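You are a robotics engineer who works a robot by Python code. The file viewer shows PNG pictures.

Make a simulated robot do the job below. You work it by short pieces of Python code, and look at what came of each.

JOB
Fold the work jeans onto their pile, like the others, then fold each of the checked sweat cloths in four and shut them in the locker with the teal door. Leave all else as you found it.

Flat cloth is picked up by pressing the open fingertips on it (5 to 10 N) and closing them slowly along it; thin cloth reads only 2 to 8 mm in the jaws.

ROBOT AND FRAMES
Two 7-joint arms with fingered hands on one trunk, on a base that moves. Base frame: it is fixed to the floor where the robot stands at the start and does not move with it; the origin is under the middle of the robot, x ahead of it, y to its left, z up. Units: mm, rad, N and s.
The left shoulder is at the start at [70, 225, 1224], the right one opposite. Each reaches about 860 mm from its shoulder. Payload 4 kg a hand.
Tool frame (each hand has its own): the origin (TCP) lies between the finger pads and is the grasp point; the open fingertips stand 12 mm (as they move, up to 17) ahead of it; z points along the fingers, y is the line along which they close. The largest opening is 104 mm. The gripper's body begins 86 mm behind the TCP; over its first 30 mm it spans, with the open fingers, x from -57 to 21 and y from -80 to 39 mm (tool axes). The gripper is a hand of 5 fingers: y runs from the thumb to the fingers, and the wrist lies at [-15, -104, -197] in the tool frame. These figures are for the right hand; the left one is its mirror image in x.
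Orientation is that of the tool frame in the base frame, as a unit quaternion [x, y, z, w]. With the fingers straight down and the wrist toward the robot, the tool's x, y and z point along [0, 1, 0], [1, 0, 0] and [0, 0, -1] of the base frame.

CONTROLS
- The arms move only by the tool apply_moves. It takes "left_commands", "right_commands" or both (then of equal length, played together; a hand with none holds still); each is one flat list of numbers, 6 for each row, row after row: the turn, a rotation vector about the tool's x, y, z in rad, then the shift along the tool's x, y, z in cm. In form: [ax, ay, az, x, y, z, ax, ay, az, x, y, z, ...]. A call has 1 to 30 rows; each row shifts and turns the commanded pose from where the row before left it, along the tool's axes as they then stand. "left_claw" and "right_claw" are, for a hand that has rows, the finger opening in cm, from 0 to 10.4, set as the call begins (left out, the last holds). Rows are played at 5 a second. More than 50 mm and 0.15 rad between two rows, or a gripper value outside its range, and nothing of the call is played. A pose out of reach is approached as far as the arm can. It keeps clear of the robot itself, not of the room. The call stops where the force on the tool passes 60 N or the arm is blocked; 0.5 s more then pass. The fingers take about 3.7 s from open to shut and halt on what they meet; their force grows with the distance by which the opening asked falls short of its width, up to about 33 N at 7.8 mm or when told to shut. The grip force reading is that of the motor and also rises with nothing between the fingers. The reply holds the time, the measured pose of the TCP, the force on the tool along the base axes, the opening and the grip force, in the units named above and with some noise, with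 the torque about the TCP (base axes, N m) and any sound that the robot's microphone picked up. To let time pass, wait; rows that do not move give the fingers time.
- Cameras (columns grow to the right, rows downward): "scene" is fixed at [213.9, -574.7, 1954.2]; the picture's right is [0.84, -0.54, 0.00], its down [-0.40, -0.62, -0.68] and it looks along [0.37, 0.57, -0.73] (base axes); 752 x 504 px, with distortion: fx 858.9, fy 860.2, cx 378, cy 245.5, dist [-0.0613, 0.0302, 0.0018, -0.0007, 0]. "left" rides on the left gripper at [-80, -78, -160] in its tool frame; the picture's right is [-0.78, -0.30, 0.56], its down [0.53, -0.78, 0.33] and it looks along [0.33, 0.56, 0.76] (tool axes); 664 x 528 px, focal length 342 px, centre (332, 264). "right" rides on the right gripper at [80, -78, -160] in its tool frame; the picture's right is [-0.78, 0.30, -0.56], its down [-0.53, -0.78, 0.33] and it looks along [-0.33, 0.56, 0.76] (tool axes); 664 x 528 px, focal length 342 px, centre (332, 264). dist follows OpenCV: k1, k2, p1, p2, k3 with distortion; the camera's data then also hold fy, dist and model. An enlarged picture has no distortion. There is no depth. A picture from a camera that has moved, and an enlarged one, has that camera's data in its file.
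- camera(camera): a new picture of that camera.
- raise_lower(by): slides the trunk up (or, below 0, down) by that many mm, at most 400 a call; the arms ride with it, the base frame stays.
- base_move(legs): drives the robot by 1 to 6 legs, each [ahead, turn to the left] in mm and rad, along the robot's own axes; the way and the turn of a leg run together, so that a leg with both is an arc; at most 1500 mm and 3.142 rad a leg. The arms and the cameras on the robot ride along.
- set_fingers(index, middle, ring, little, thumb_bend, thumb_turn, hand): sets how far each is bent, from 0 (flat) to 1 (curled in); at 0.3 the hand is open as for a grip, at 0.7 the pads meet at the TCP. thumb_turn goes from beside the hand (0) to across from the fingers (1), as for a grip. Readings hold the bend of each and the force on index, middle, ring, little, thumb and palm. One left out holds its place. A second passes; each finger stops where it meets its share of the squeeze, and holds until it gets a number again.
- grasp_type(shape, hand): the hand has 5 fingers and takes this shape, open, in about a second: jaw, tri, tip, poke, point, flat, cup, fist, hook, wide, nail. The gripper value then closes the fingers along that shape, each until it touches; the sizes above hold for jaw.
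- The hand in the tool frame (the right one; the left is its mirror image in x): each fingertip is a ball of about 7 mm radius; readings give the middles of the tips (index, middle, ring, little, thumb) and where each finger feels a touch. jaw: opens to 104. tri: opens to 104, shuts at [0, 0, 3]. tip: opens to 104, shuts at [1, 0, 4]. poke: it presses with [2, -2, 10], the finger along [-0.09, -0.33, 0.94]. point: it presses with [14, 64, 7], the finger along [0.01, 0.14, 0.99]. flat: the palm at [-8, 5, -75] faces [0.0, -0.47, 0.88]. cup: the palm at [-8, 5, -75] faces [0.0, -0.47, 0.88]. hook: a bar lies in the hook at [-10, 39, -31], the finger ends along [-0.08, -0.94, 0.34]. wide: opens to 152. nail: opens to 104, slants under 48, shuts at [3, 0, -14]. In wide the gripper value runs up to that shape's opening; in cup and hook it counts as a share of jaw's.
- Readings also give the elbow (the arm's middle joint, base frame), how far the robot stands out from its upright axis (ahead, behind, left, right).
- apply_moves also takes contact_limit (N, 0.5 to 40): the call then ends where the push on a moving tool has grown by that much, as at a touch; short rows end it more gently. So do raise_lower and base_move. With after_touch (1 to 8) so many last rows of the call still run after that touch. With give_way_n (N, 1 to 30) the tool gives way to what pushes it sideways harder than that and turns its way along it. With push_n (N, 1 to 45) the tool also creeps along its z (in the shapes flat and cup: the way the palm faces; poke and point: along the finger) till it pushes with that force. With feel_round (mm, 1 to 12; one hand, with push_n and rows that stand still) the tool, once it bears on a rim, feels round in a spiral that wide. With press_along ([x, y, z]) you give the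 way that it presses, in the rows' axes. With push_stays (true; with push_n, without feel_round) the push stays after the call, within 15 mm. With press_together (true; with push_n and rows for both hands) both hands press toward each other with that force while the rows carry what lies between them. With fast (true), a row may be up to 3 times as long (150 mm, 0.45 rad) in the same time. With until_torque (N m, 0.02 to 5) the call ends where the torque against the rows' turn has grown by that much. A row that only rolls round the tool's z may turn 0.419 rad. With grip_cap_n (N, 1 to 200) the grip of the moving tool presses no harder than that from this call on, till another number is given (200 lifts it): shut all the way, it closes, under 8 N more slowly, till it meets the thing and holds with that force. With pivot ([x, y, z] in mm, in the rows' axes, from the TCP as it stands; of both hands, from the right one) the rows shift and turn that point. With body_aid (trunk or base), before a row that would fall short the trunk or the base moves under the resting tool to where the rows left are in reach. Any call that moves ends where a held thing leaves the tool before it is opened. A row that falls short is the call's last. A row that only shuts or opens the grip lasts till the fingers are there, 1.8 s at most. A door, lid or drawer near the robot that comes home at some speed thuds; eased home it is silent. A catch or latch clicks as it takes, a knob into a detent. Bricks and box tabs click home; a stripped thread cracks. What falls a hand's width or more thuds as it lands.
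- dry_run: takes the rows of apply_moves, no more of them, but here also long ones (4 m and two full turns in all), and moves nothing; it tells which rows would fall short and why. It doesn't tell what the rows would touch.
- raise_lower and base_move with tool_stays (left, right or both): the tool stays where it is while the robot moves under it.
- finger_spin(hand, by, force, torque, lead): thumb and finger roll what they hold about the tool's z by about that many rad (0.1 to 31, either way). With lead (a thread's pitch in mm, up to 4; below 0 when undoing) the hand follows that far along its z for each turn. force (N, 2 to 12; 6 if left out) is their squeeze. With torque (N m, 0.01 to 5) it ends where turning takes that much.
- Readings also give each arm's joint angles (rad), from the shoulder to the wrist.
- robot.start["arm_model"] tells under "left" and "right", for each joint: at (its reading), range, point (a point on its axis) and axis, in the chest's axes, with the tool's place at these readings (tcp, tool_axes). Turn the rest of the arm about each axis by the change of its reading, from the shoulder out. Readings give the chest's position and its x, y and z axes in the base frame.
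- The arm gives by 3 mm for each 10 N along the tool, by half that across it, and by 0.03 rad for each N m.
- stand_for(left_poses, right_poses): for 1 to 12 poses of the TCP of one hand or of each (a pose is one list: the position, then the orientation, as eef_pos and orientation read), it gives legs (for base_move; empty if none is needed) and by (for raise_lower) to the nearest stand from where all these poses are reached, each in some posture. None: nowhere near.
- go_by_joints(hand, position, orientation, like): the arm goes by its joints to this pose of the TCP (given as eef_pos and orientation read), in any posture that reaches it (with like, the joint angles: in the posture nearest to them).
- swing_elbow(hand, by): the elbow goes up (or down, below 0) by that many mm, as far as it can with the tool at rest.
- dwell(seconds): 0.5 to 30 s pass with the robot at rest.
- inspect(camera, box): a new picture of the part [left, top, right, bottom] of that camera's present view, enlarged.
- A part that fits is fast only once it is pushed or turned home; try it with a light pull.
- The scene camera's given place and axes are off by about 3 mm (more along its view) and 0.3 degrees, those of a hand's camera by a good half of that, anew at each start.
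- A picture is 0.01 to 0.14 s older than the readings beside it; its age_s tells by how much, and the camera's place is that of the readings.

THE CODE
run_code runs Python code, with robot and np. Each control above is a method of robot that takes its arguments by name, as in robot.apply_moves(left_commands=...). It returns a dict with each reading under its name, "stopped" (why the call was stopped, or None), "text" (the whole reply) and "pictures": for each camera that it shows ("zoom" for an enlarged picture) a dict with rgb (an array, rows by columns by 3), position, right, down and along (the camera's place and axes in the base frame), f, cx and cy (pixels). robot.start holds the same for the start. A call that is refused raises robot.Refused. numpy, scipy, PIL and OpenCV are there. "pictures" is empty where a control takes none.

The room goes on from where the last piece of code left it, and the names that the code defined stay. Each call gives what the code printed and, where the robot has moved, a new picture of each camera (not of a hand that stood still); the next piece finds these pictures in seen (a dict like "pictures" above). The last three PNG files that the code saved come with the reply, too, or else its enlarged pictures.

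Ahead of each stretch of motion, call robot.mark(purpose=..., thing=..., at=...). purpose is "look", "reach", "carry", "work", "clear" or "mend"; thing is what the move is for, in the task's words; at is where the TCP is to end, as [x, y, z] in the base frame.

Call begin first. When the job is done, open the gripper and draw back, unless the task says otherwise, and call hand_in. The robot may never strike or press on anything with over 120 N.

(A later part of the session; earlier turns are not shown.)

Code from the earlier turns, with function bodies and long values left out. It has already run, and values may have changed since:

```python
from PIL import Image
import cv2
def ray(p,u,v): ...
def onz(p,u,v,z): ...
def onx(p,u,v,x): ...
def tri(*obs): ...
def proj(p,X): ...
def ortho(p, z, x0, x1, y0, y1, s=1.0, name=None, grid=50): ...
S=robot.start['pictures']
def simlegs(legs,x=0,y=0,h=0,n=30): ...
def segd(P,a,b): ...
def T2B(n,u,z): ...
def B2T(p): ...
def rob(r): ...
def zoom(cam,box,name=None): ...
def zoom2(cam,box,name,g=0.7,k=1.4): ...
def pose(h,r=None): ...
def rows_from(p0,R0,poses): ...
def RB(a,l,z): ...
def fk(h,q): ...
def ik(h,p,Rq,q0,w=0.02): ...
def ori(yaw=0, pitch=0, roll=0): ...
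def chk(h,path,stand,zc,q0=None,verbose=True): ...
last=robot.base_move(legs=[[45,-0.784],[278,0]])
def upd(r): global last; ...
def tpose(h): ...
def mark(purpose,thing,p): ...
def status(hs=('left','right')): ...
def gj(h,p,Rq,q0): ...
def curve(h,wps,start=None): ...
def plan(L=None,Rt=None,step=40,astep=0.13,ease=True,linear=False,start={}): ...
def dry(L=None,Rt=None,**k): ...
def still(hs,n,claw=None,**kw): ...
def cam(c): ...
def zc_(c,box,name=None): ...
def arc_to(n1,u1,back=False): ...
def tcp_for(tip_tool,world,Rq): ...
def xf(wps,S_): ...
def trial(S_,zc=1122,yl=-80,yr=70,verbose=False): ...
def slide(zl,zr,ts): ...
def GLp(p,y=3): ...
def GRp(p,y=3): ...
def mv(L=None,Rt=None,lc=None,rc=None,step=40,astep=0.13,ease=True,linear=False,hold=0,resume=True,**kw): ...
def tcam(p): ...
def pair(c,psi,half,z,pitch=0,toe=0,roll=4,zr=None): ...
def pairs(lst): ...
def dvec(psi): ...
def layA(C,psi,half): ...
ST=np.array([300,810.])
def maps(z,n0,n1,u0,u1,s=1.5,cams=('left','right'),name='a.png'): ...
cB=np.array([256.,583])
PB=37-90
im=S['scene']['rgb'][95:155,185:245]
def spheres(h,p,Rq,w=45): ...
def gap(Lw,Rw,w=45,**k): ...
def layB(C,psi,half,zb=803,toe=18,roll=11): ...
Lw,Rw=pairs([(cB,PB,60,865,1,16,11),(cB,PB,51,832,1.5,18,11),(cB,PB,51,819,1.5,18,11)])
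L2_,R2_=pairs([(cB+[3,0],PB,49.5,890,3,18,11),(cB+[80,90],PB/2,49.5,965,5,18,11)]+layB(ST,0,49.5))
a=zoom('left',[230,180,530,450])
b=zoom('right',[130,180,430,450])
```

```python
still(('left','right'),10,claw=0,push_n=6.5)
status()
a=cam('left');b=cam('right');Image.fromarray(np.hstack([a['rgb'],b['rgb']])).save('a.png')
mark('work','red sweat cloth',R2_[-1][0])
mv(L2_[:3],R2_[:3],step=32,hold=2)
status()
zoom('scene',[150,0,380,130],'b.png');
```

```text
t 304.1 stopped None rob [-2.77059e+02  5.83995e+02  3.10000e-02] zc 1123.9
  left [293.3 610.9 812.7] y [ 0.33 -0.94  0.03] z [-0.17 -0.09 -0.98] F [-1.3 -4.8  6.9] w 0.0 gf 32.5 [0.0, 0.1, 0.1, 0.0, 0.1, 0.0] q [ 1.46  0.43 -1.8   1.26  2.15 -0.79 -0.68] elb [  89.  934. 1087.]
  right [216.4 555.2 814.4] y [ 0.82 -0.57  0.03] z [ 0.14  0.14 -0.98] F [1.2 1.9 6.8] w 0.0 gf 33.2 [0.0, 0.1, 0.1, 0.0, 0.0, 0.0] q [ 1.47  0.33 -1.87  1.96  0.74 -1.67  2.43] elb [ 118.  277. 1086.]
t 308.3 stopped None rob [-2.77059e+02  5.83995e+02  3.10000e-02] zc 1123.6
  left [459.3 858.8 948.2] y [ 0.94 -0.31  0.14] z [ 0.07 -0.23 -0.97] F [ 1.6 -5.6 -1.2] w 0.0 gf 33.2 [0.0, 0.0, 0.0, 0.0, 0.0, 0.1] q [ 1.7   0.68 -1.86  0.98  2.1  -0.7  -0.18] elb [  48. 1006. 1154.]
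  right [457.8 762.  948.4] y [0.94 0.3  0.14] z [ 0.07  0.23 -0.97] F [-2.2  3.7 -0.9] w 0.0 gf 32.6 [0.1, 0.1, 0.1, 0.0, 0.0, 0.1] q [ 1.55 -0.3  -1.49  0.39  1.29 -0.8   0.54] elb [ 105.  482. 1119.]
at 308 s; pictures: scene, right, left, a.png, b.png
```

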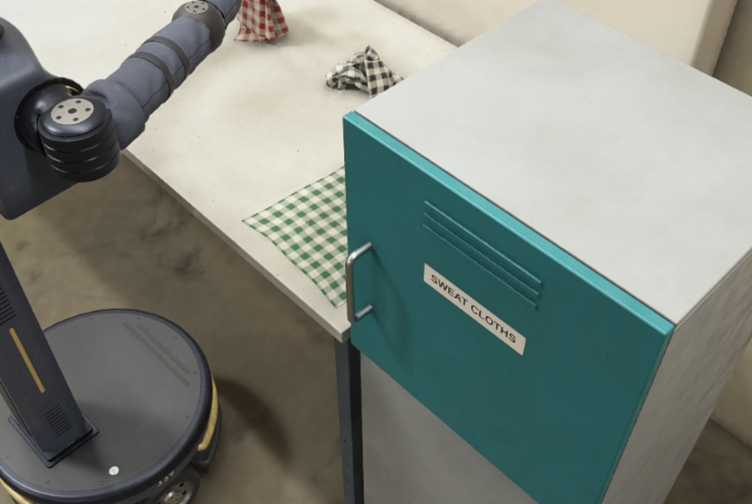

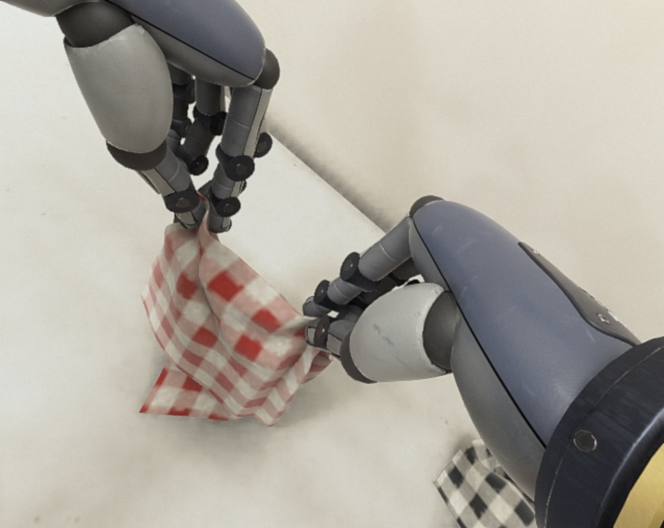

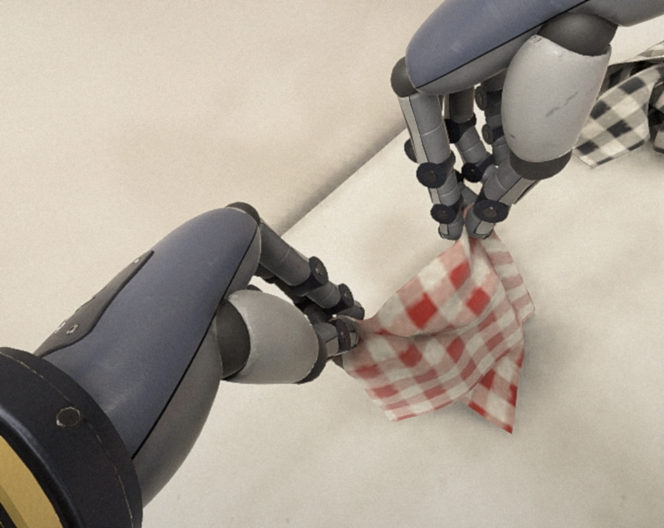

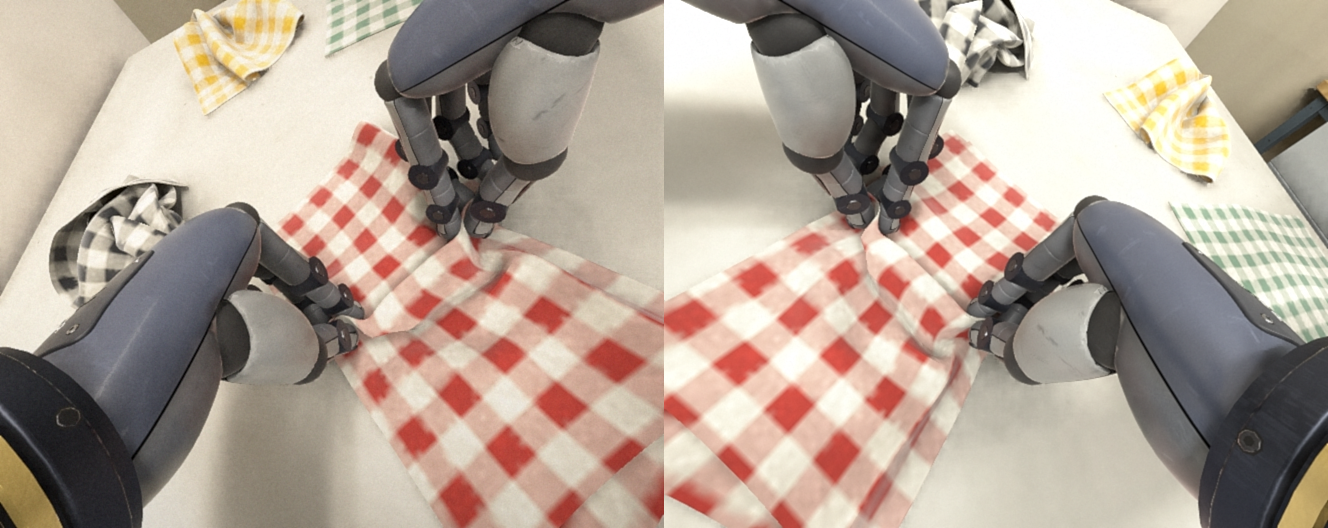

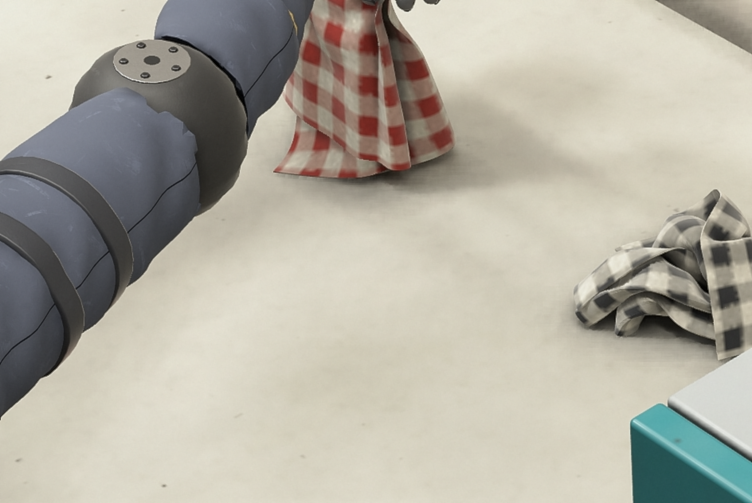

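```python
mark('mend','red sweat cloth',(330,620,1150))
Lw=[((440,820,1010),ori(-18,8,-10)),((380,700,1110),ori(-12,8,-6)),((330,620,1150),ori(-5,8,-4))]
Rw=[((430,722,975),ori(18,8,11)),((310,520,1010),ori(25,15,11)),((180,380,1010),ori(30,25,10))]
print(gap(Lw,Rw));dry(Lw,Rw)
still(('right',),4,claw=30)
mv(Lw,Rw,rc=40,step=32,hold=4)
status()
zoom('scene',[150,0,380,160],'b.png');
```

```text
27
14 rows: ['every row is in reach']
t 314.4 stopped None rob [-2.77059e+02  5.83995e+02  3.10000e-02] zc 1123.4
  left [ 330.8  619.2 1149.7] y [ 0.99 -0.08  0.13] z [ 0.13 -0.08 -0.99] F [ 2.5 -2.8  0.5] w 0.0 gf 33.0 [0.1, 0.0, 0.0, 0.0, 0.0, 0.0] q [ 2.42  0.31 -2.12  1.54  1.73 -0.92  1.11] elb [   4.  896. 1356.]
  right [ 180.4  379.  1010.2] y [0.78 0.45 0.42] z [ 0.27  0.36 -0.89] F [-0.5  1.9 -1.3] w 39.2 gf 0.1 [0.1, 0.0, 0.0, 0.0, 0.0, 0.0] q [ 1.6   1.55 -1.53  2.38  1.32 -0.55  0.52] elb [-165.   28. 1125.]
at 315 s; pictures: scene, right, left, b.png
```

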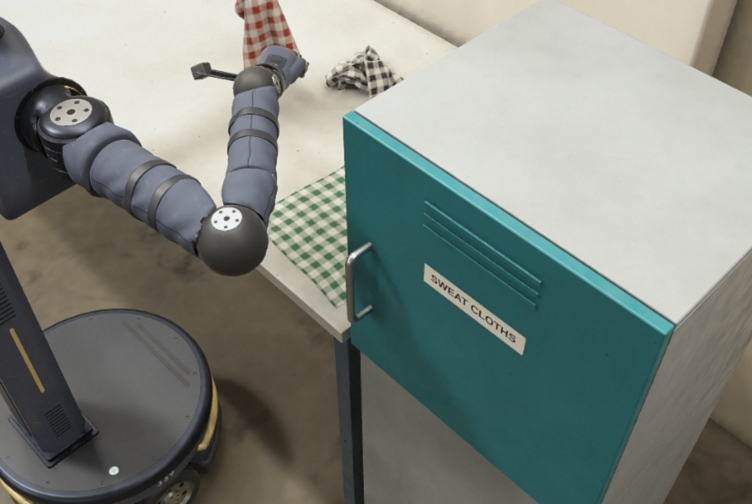

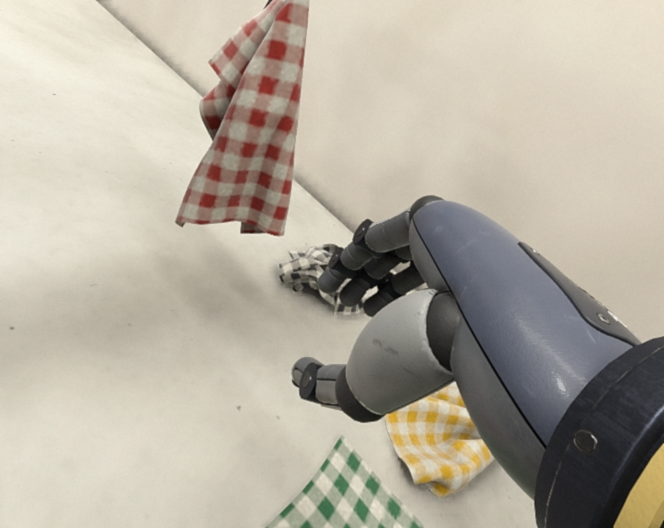

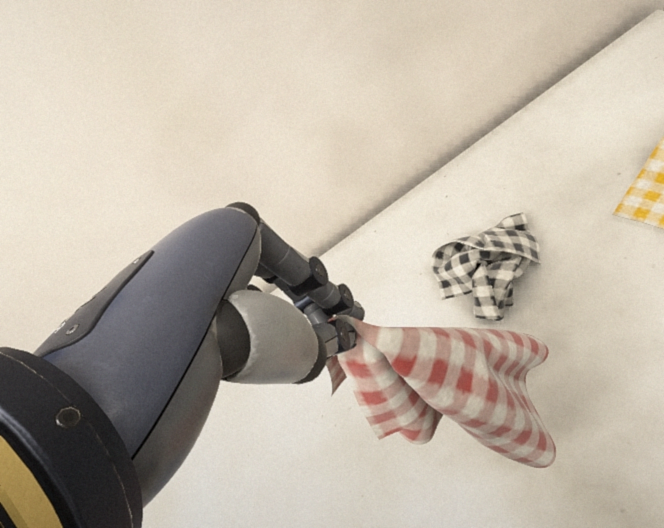

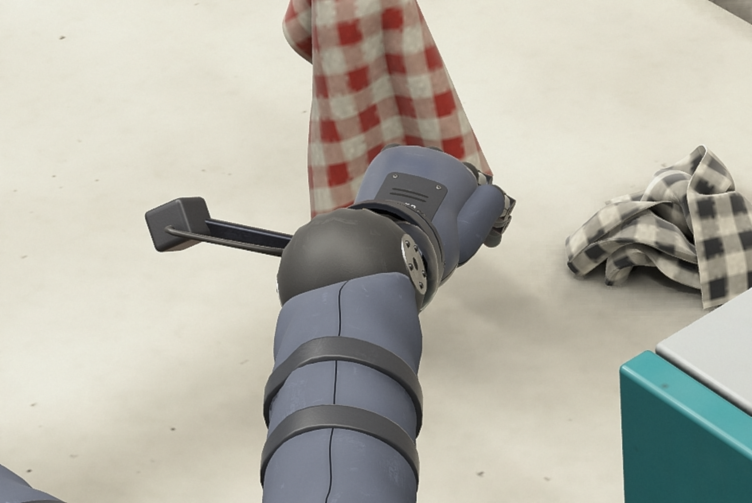

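```python
status(['left','right'])
from PIL import Image
for c in ['scene','left','right']:
    p=cam(c)
    Image.fromarray(p['rgb']).save(f'now_{c}.png')
```

```text
t 314.4 stopped None rob [-2.77059e+02  5.83995e+02  3.10000e-02] zc 1123.4
  left [ 330.8  619.2 1149.7] y [ 0.99 -0.08  0.13] z [ 0.13 -0.08 -0.99] F [ 2.5 -2.8  0.5] w 0.0 gf 33.0 [0.1, 0.0, 0.0, 0.0, 0.0, 0.0] q [ 2.42  0.31 -2.12  1.54  1.73 -0.92  1.11] elb [   4.  896. 1356.]
  right [ 180.4  379.  1010.2] y [0.78 0.45 0.42] z [ 0.27  0.36 -0.89] F [-0.5  1.9 -1.3] w 39.2 gf 0.1 [0.1, 0.0, 0.0, 0.0, 0.0, 0.0] q [ 1.6   1.55 -1.53  2.38  1.32 -0.55  0.52] elb [-165.   28. 1125.]
at 316 s; pictures: now_scene.png, now_left.png, now_right.png
```

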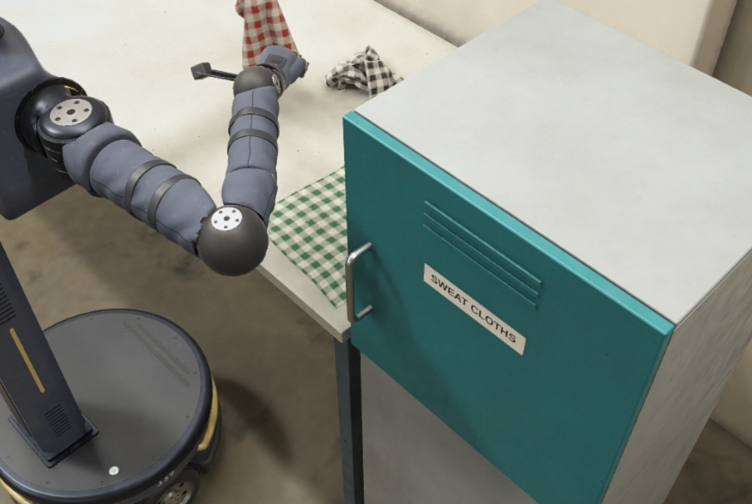

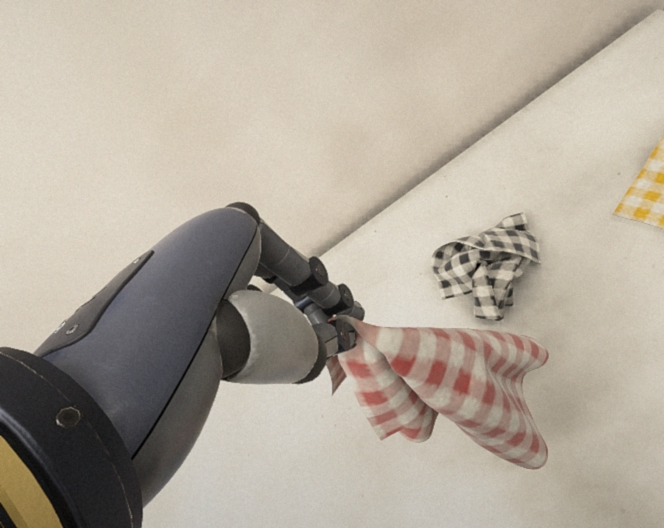

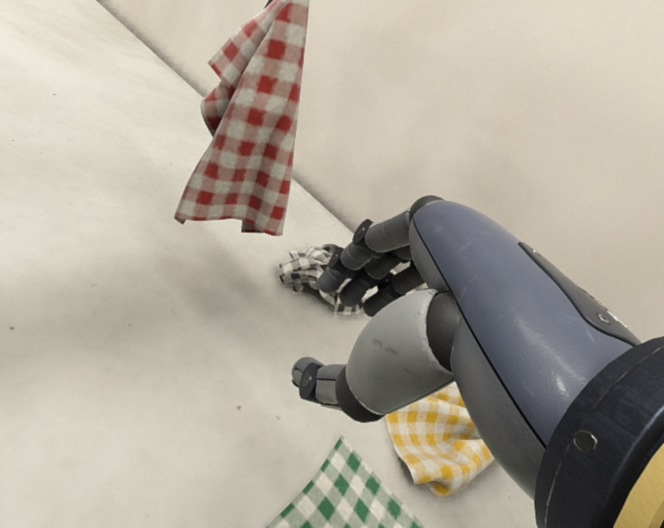

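```python
zr=zc_('right',[150,0,350,260],'zr.png')
zl=zc_('left',[310,290,570,490],'zl.png')
zs=zc_('scene',[200,0,340,100],'zs.png')
print(zr['rgb'].shape,zl['rgb'].shape,zs['rgb'].shape)
print(np.round(zr['position']),np.round(zl['position']),np.round(zs['position']))
```

```text
(528, 664, 3) (528, 664, 3) (503, 752, 3)
[  32.  351. 1134.] [ 227.  560. 1303.] [-554. -663. 1954.]
at 316 s; pictures: zr.png, zl.png, zs.png
```

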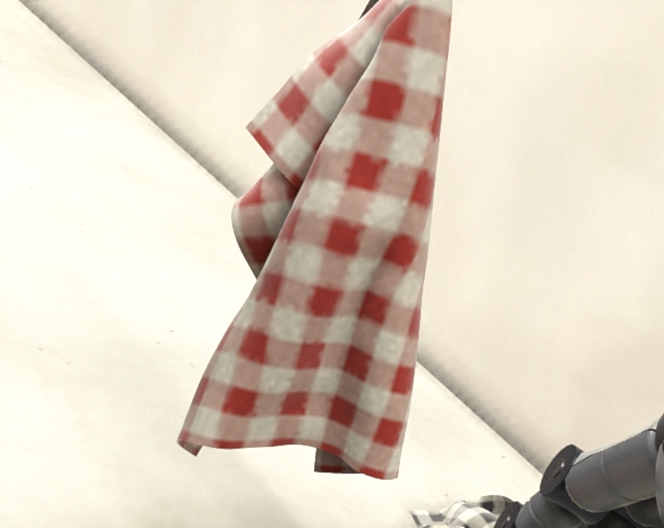

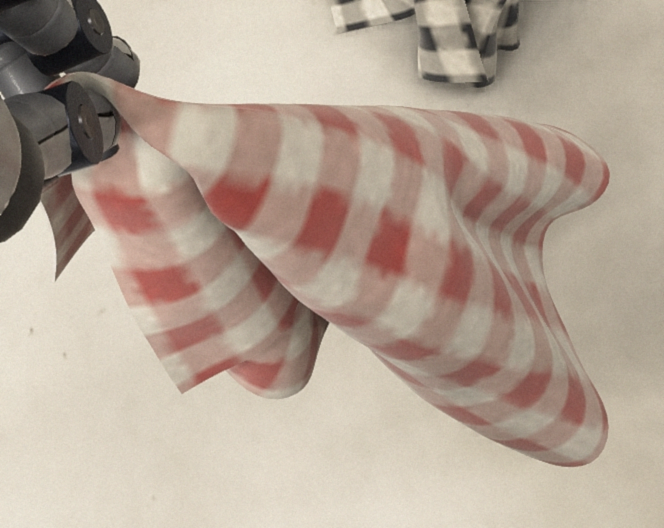

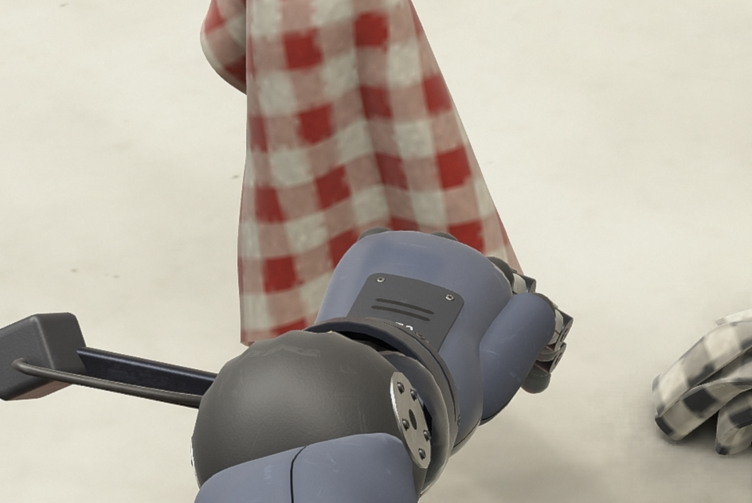

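```python
print('near lobe',tri((zl,585,465),(zr,178,440),(zs,243,342)))
print('far lobe',tri((zl,608,172),(zr,398,478)))
print('valley',tri((zl,543,255),(zr,325,446)))
print('upper corner',tri((zl,183,392),(zr,247,125)))
print('tip',tpose('left')[0])
for c in (zl,zr): print(proj(c,[tpose('left')[0]]))
```

```text
near lobe (array([254.6, 587. , 910. ]), [1.2, 2.4, 1.3])
far lobe (array([329.9, 515.7, 933.5]), [5.5, 5.5])
valley (array([315.8, 554.4, 925.9]), [2.1, 2.1])
upper corner (array([ 299. ,  662.5, 1044.5]), [0.5, 0.5])
tip [ 330.8179311   619.15253893 1149.7       ]
[[ 79.42619199 104.3612511  191.26949   ]]
[[440.98270215 -42.27024629 308.05419   ]]
at 316 s; pictures: none, as the robot has not moved
```

```python
Lw=[((290,600,1060),ori(15,6,-4)),((275,635,990),ori(15,4,-5)),((272,695,935),ori(12,2,-8)),((272,755,900),ori(6,2,-12))]
dry(L=Lw)
mark('mend','red sweat cloth',Lw[-1][0])
r=mv(L=Lw,step=28)
status(['left'])
maps(805,120,440,440,800,2.0,('left','right'),'a.png')
```

```text
10 rows: ['every row is in reach']
t 319.4 stopped None rob [-2.77059e+02  5.83995e+02  3.10000e-02] zc 1124.3
  left [272.8 755.8 900.5] y [0.99 0.11 0.04] z [ 0.06 -0.2  -0.98] F [-0.2 -2.6  1.2] w 0.0 gf 32.9 [0.0, 0.0, 0.0, 0.0, 0.0, 0.0] q [ 1.93  0.84 -2.14  2.04  0.91 -0.88  1.66] elb [   3. 1046. 1196.]
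at 320 s; pictures: scene, left, a.png
```

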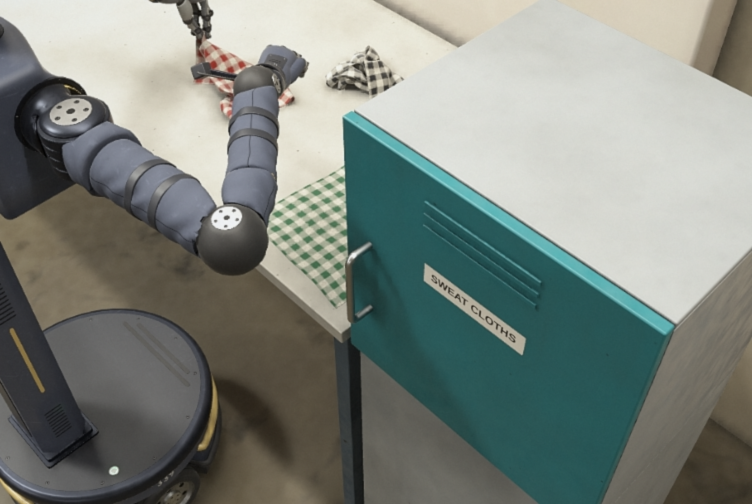

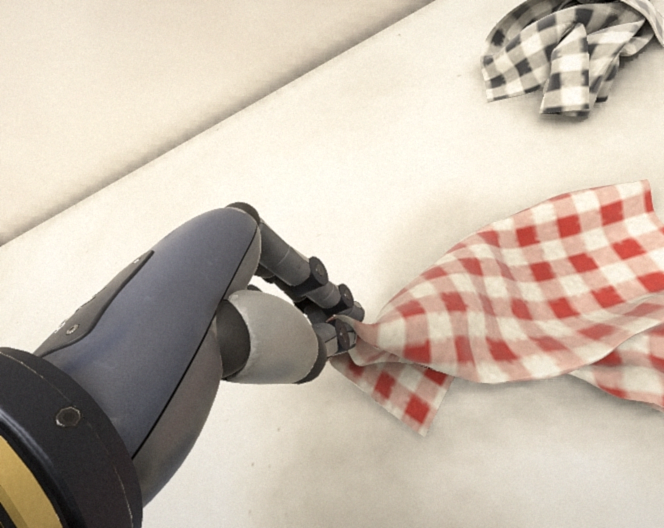

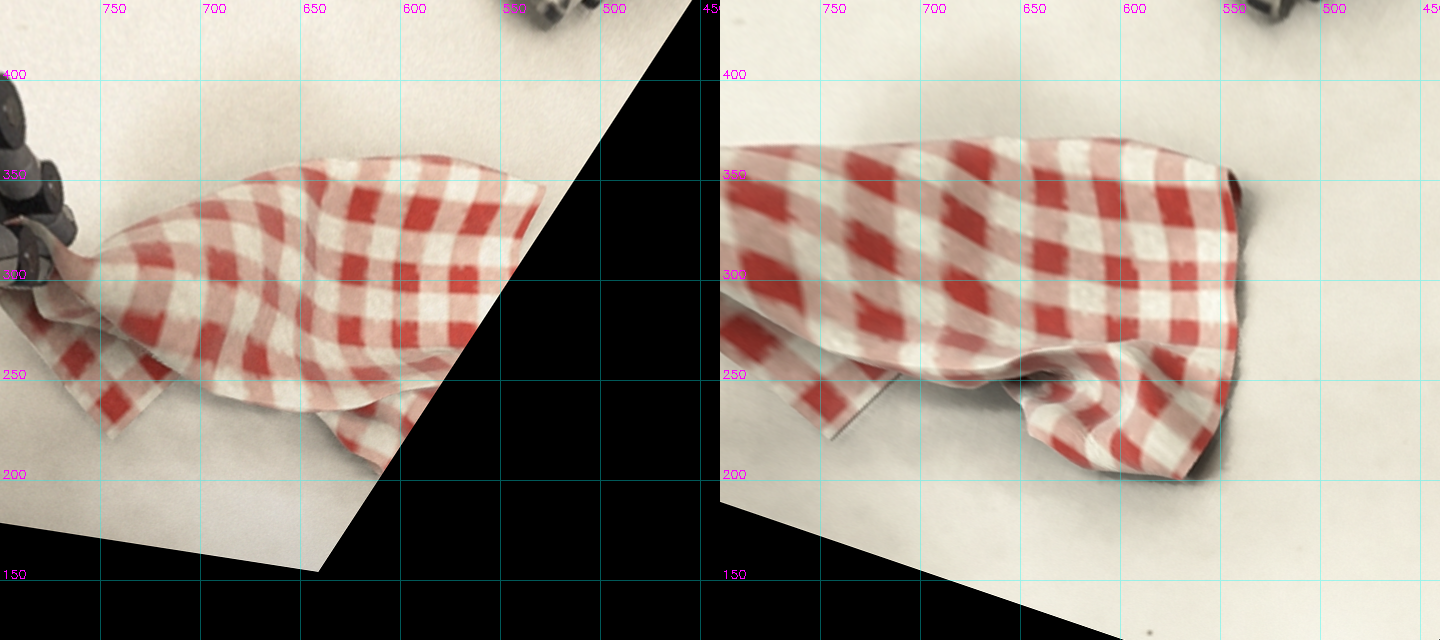

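```python
p=cam('right')
uv=proj(p,[[200,530,803],[370,530,803],[270,760,905],[200,760,803]]);print(uv.round())
zr=zc_('right',[uv[:,0].min()-15,uv[:,1].min()-15,uv[:,0].max()+15,uv[:,1].max()+15],'zr.png')
zl=zc_('left',[320,160,664,440],'zl.png')
```

```text
[[133. 340. 349.]
 [251. 292. 490.]
 [104. 129. 415.]
 [ 27. 200. 408.]]
at 320 s; pictures: zr.png, zl.png
```

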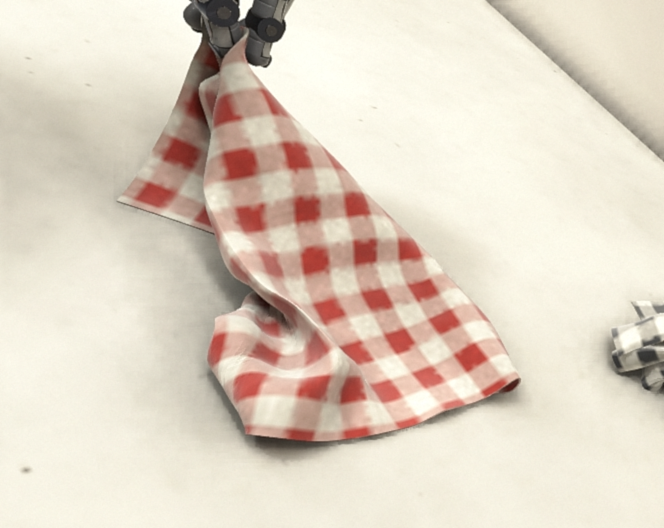

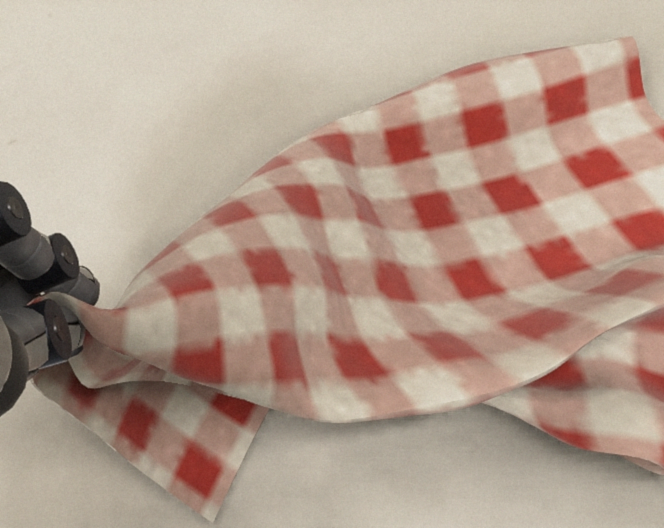

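```python
zr_prev=zr
Rw=[((215,490,940),ori(15,10,6)),((244,564,862),ori(4,1,4))]
dry(Rt=Rw)
Lh=[(tpose('left')[0],tpose('left')[1])]*2
print('gap',gap(Lh,Rw,40))
mark('mend','red sweat cloth',Rw[-1][0])
r=mv(Rt=Rw,rc=38,step=35)
status(['right'])
p=cam('right')
zr=zc_('right',[170,230,450,460],'zr.png')
maps(808,170,380,500,720,3.0,('right',),'a.png')
```

```text
8 rows: ['every row is in reach']
gap 47
t 321.9 stopped None rob [-2.77059e+02  5.83995e+02  3.10000e-02] zc 1124.7
  right [243.7 563.9 861.3] y [1.   0.07 0.01] z [ 0.01  0.07 -1.  ] F [-1.3  0.8 -0.8] w 38.4 gf 0.1 [0.0, 0.0, 0.0, 0.0, 0.0, 0.0] q [ 1.45  0.51 -1.66  1.97  0.76 -1.36  1.56] elb [  98.  221. 1088.]
at 322 s; pictures: scene, right, zr.png, a.png
```

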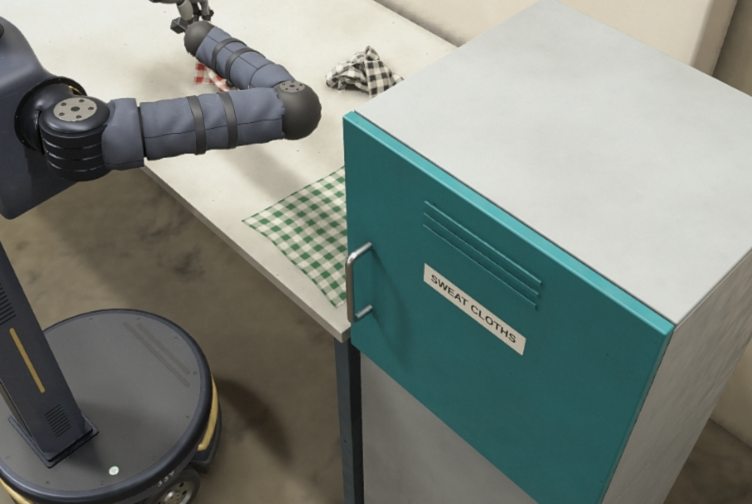

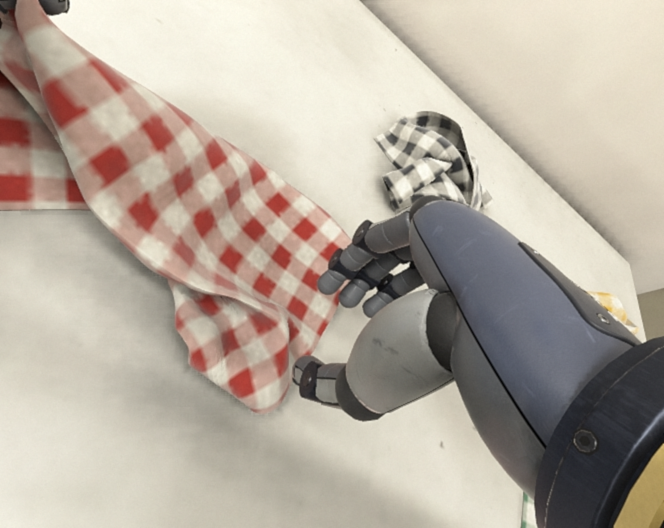

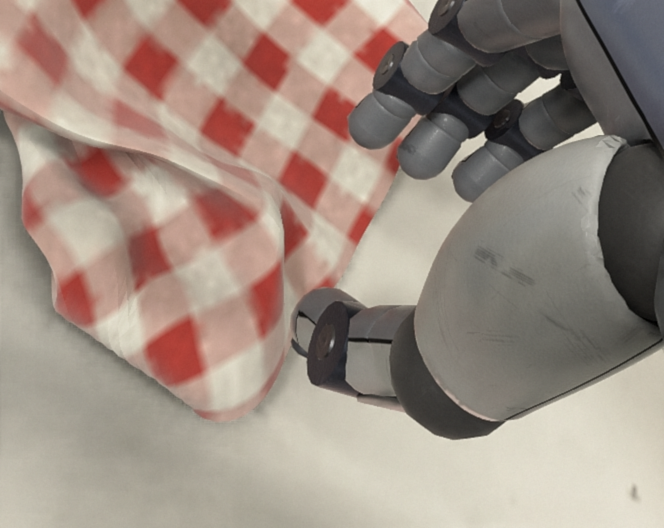

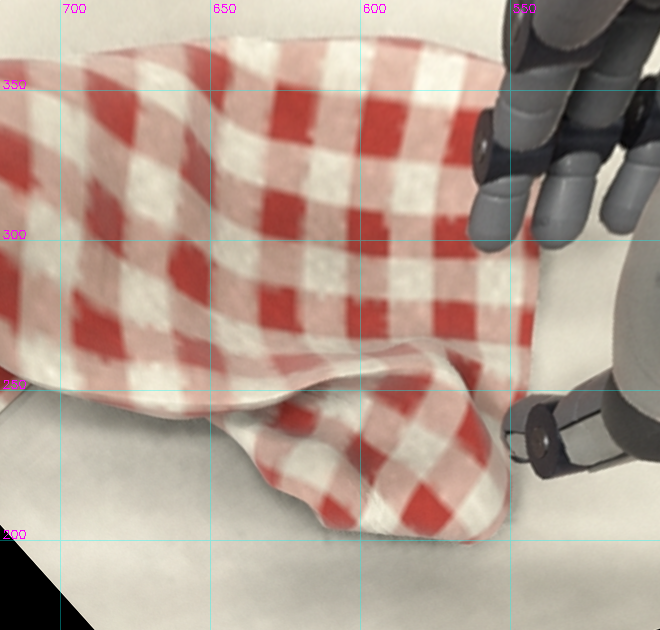

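```python
Rw=[((256,565,832),ori(4,1,4)),((258,565,818),ori(4,1,4))]
mark('mend','red sweat cloth',(258,565,814))
r=mv(Rt=Rw,step=12,push_n=6.5,hold=5)
status(['right'])
z1=zc_('right',[170,200,450,430],'z1.png')
r=still(['right'],10,claw=0,push_n=6.5)
status(['right'])
z2=zc_('right',[170,200,450,430],'z2.png')
```

```text
t 324.1 stopped None rob [-2.77059e+02  5.83995e+02  3.10000e-02] zc 1124.7
  right [257.9 566.2 814.2] y [1.   0.07 0.02] z [ 0.01  0.07 -1.  ] F [-1.7  0.2  6.8] w 36.6 gf 0.1 [0.0, 0.0, 0.0, 0.0, 0.0, 0.0] q [ 1.36  0.48 -1.69  1.88  0.65 -1.28  1.56] elb [  96.  228. 1058.]
t 328.1 stopped None rob [-2.77059e+02  5.83995e+02  3.10000e-02] zc 1124.7
  right [258.3 566.3 813.5] y [1.   0.07 0.02] z [ 0.02  0.08 -1.  ] F [-0.2 -0.4  6.7] w 0.0 gf 32.9 [0.0, 0.0, 0.0, 0.1, 0.0, 0.0] q [ 1.35  0.48 -1.69  1.88  0.64 -1.28  1.56] elb [  96.  228. 1057.]
at 328 s; pictures: scene, right, z1.png, z2.png
```

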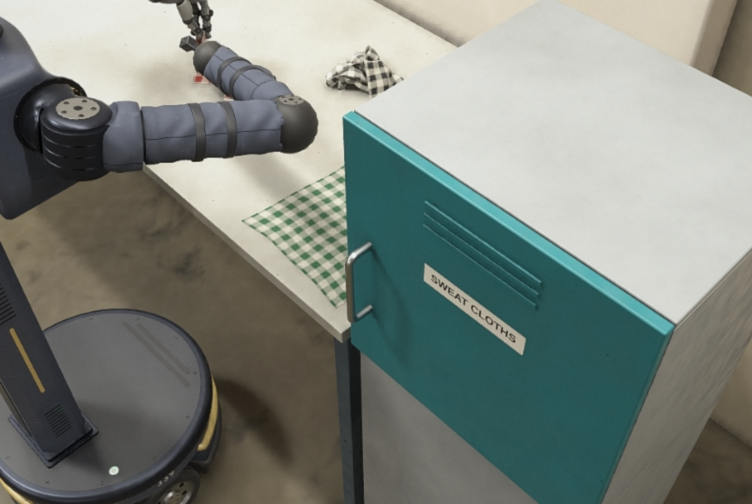

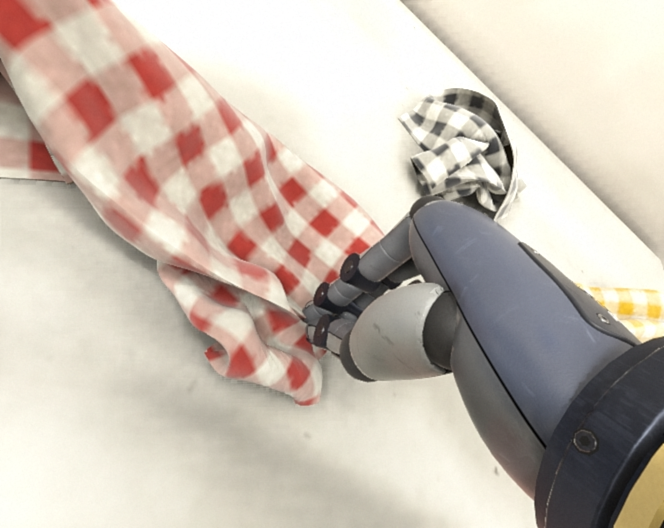

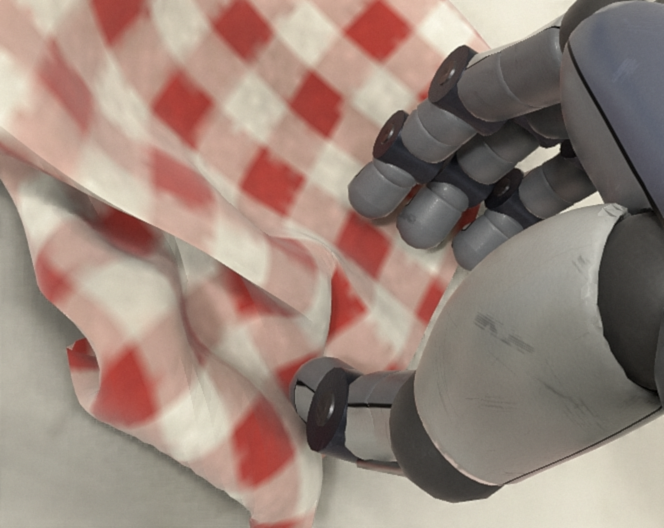

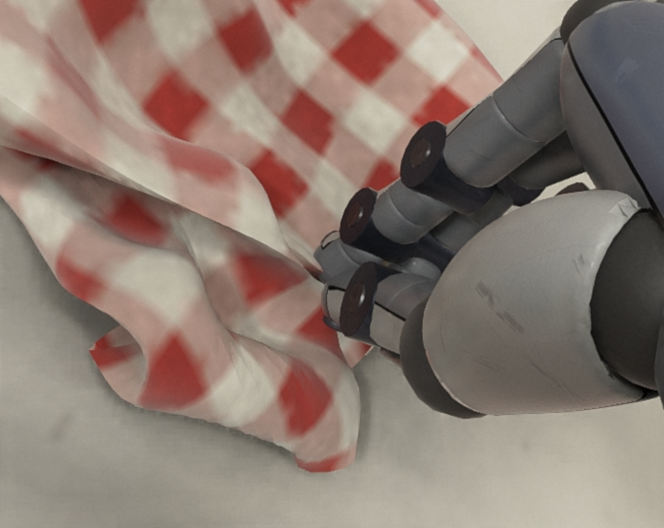

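```python
L1,R1=pairs([((285,660),14,109,945,3,10),((330,648),38,111,985,8,12)])
Lw=[((273,760,915),ori(2,2,-9))]+L1
Rw=[((259,560,870),ori(8,1,4))]+R1
dry(Lw,Rw);print('gap',gap(Lw,Rw,0))
mark('mend','red sweat cloth',Rw[-1][0])
r=mv(Lw,Rw,step=22)
status()
```

```text
9 rows: ['every row is in reach']
gap 54
t 331.2 stopped None rob [-2.77059e+02  5.83995e+02  3.10000e-02] zc 1124.2
  left [263.1 735.2 984.7] y [0.89 0.43 0.14] z [ 0.16 -0.   -0.99] F [-0.2 -0.9 -3.1] w 0.0 gf 33.4 [0.0, 0.0, 0.0, 0.0, 0.0, 0.0] q [ 2.12  0.58 -2.07  2.06  1.1  -1.38  1.97] elb [  31.  980. 1264.]
  right [398.2 560.6 981.2] y [0.63 0.76 0.14] z [ 0.03  0.15 -0.99] F [-1.2  0.3 -2.1] w 0.0 gf 33.2 [0.1, 0.0, 0.0, 0.1, 0.0, 0.1] q [ 1.54  0.46 -1.4   1.23  1.64 -0.93 -0.1 ] elb [ 107.  237. 1120.]
at 331 s; pictures: scene, right, left
```

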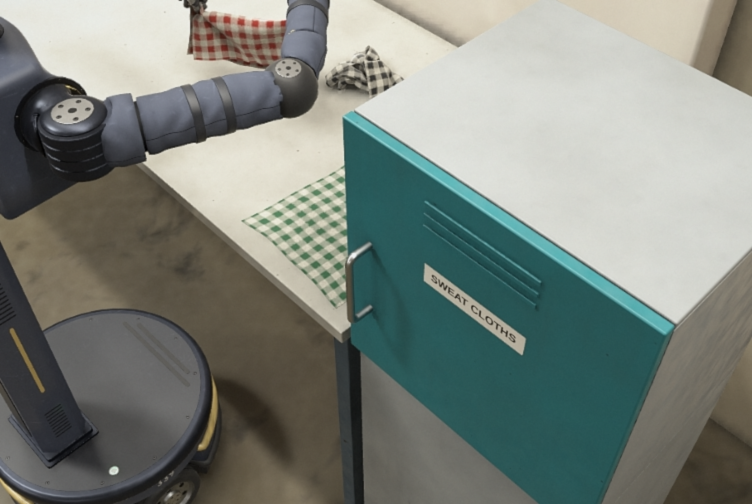

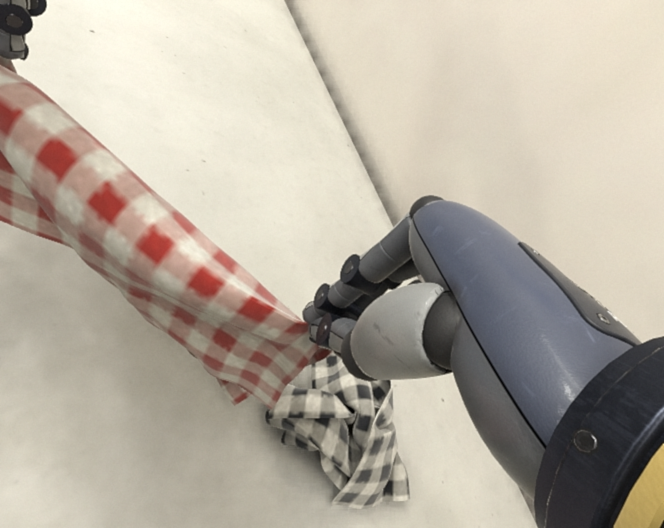

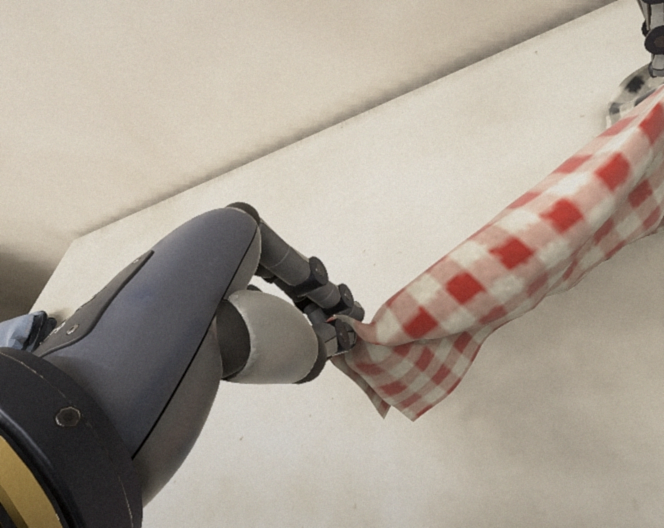

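```python
zs=zc_('scene',[170,0,310,90],'zs.png')
zl=zc_('left',[320,250,540,430],'zl.png')
zr=zc_('right',[150,270,340,420],'zr.png')
```

```text
at 332 s; pictures: zs.png, zl.png, zr.png
```

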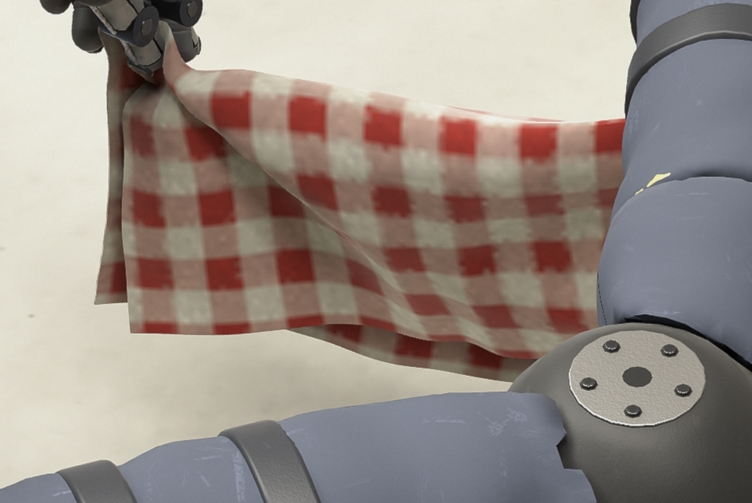

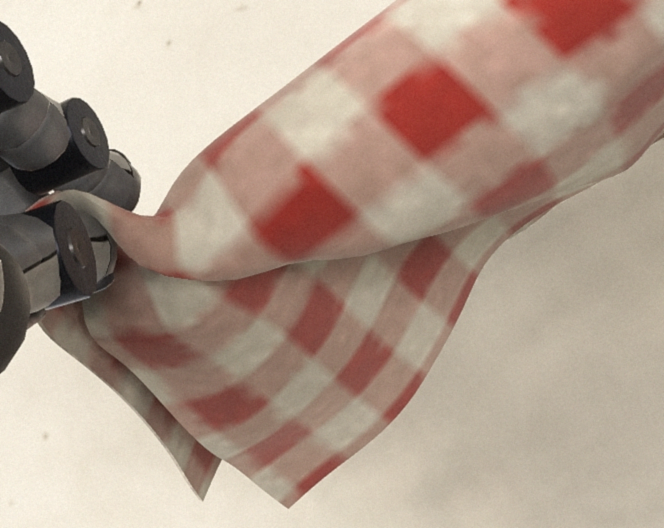

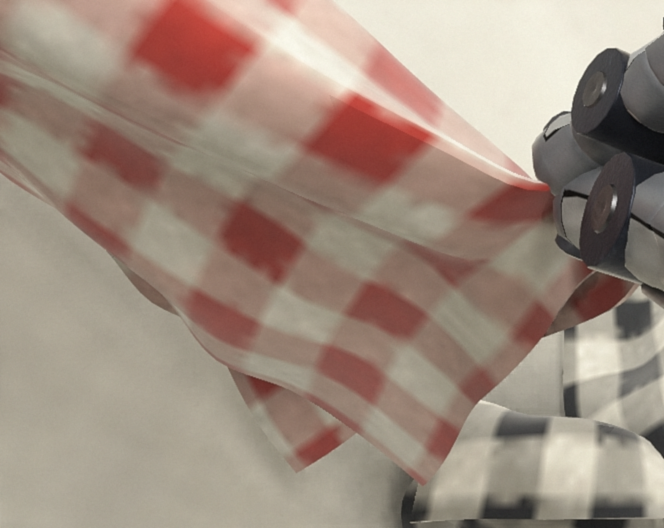

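```python
def layF(C,psi,half,pe=-18):
    d=dvec(psi);C=np.array(C,float)
    return [(C-d*165,psi,half,948,2,12),(C-d*112,psi,half,895,pe*0.4,12),(C-d*56,psi,half,851,pe*0.8,12),(C-d*14,psi,half,828,pe,12)]
CF=np.array([290,625.]);d=dvec(38)
seq=[(CF-d*110,38,112,985,5,12)]+layF(CF,38,112.5)
Lw,Rw=pairs(seq)
o=dry(Lw,Rw,step=30);print('gap',gap(Lw,Rw,0))
st=rob(last)
chk('left',Lw,st,1124);chk('right',Rw,st,1124)
```

```text
16 rows: ['every row is in reach']
gap 53
[134. 646. 985.] 0.0 0.0 [ 2.17  0.3  -1.9   2.29  1.35 -1.58  2.39] elb [  52.  898. 1299.]
[ 91. 612. 948.] 0.0 0.0 [ 2.09  0.14 -1.88  2.32  1.38 -1.59  2.58] elb [  73.  848. 1284.]
[132. 645. 895.] 0.0 0.0 [ 1.97  0.34 -2.02  2.23  1.24 -1.4   2.38] elb [  78.  912. 1241.]
[177. 679. 851.] 0.0 0.0 [ 1.88  0.48 -2.11  2.08  1.22 -1.22  2.13] elb [  72.  956. 1206.]
[210. 705. 828.] 0.0 0.0 [ 1.83  0.53 -2.13  1.93  1.26 -1.12  1.95] elb [  67.  973. 1187.]
[272. 469. 985.] 0.0 0.0 [ 1.55  0.92 -1.4   1.84  1.6  -0.99  0.11] elb [  24.  119. 1124.]
[229. 435. 948.] 0.0 0.0 [ 1.5   1.06 -1.44  1.99  1.57 -0.97  0.11] elb [ -13.   89. 1115.]
[271. 467. 895.] 0.0 0.0 [ 1.48  0.8  -1.52  1.74  1.52 -1.04  0.12] elb [  49.  145. 1104.]
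[315. 502. 851.] 0.0 0.0 [ 1.45  0.55 -1.57  1.41  1.54 -1.1   0.04] elb [  94.  215. 1090.]
[348. 528. 828.] 0.0 0.0 [ 1.43  0.36 -1.57  1.12  1.57 -1.14 -0.07] elb [ 115.  273. 1080.]
at 332 s; pictures: scene
```

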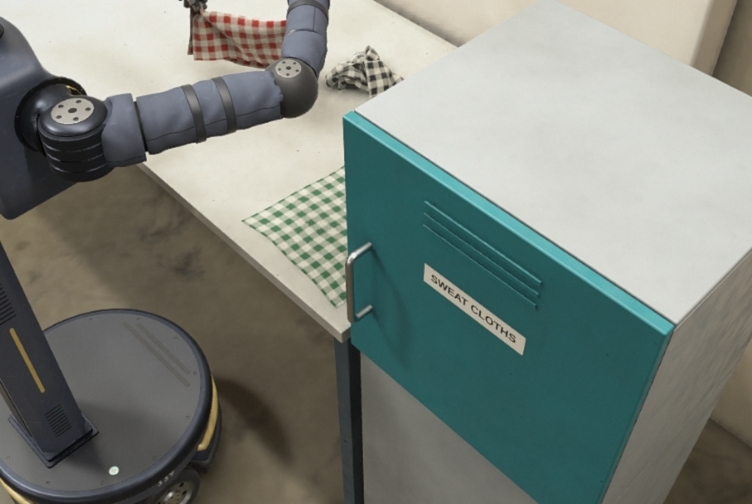

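```python
mark('work','red sweat cloth',Rw[-1][0])
r=mv(Lw,Rw,step=26)
status()
maps(806,50,420,390,780,1.8,('left','right'),'a.png')
```

```text
t 336.4 stopped None rob [-2.77059e+02  5.83995e+02  3.10000e-02] zc 1123.4
  left [208.3 705.3 828.4] y [ 0.85  0.41 -0.32] z [-0.25 -0.2  -0.95] F [-0.4 -3.6  1.9] w 0.0 gf 33.2 [0.1, 0.0, 0.1, 0.0, 0.0, 0.0] q [ 1.81  0.57 -2.11  1.94  1.25 -1.14  1.92] elb [  64.  978. 1181.]
  right [348.2 527.2 827.9] y [ 0.62  0.72 -0.31] z [-0.25 -0.19 -0.95] F [-1.9  1.1  0.2] w 0.0 gf 33.4 [0.1, 0.0, 0.0, 0.0, 0.1, 0.0] q [ 1.44  0.34 -1.58  1.11  1.57 -1.14 -0.06] elb [ 116.  273. 1081.]
at 336 s; pictures: scene, right, left, a.png
```

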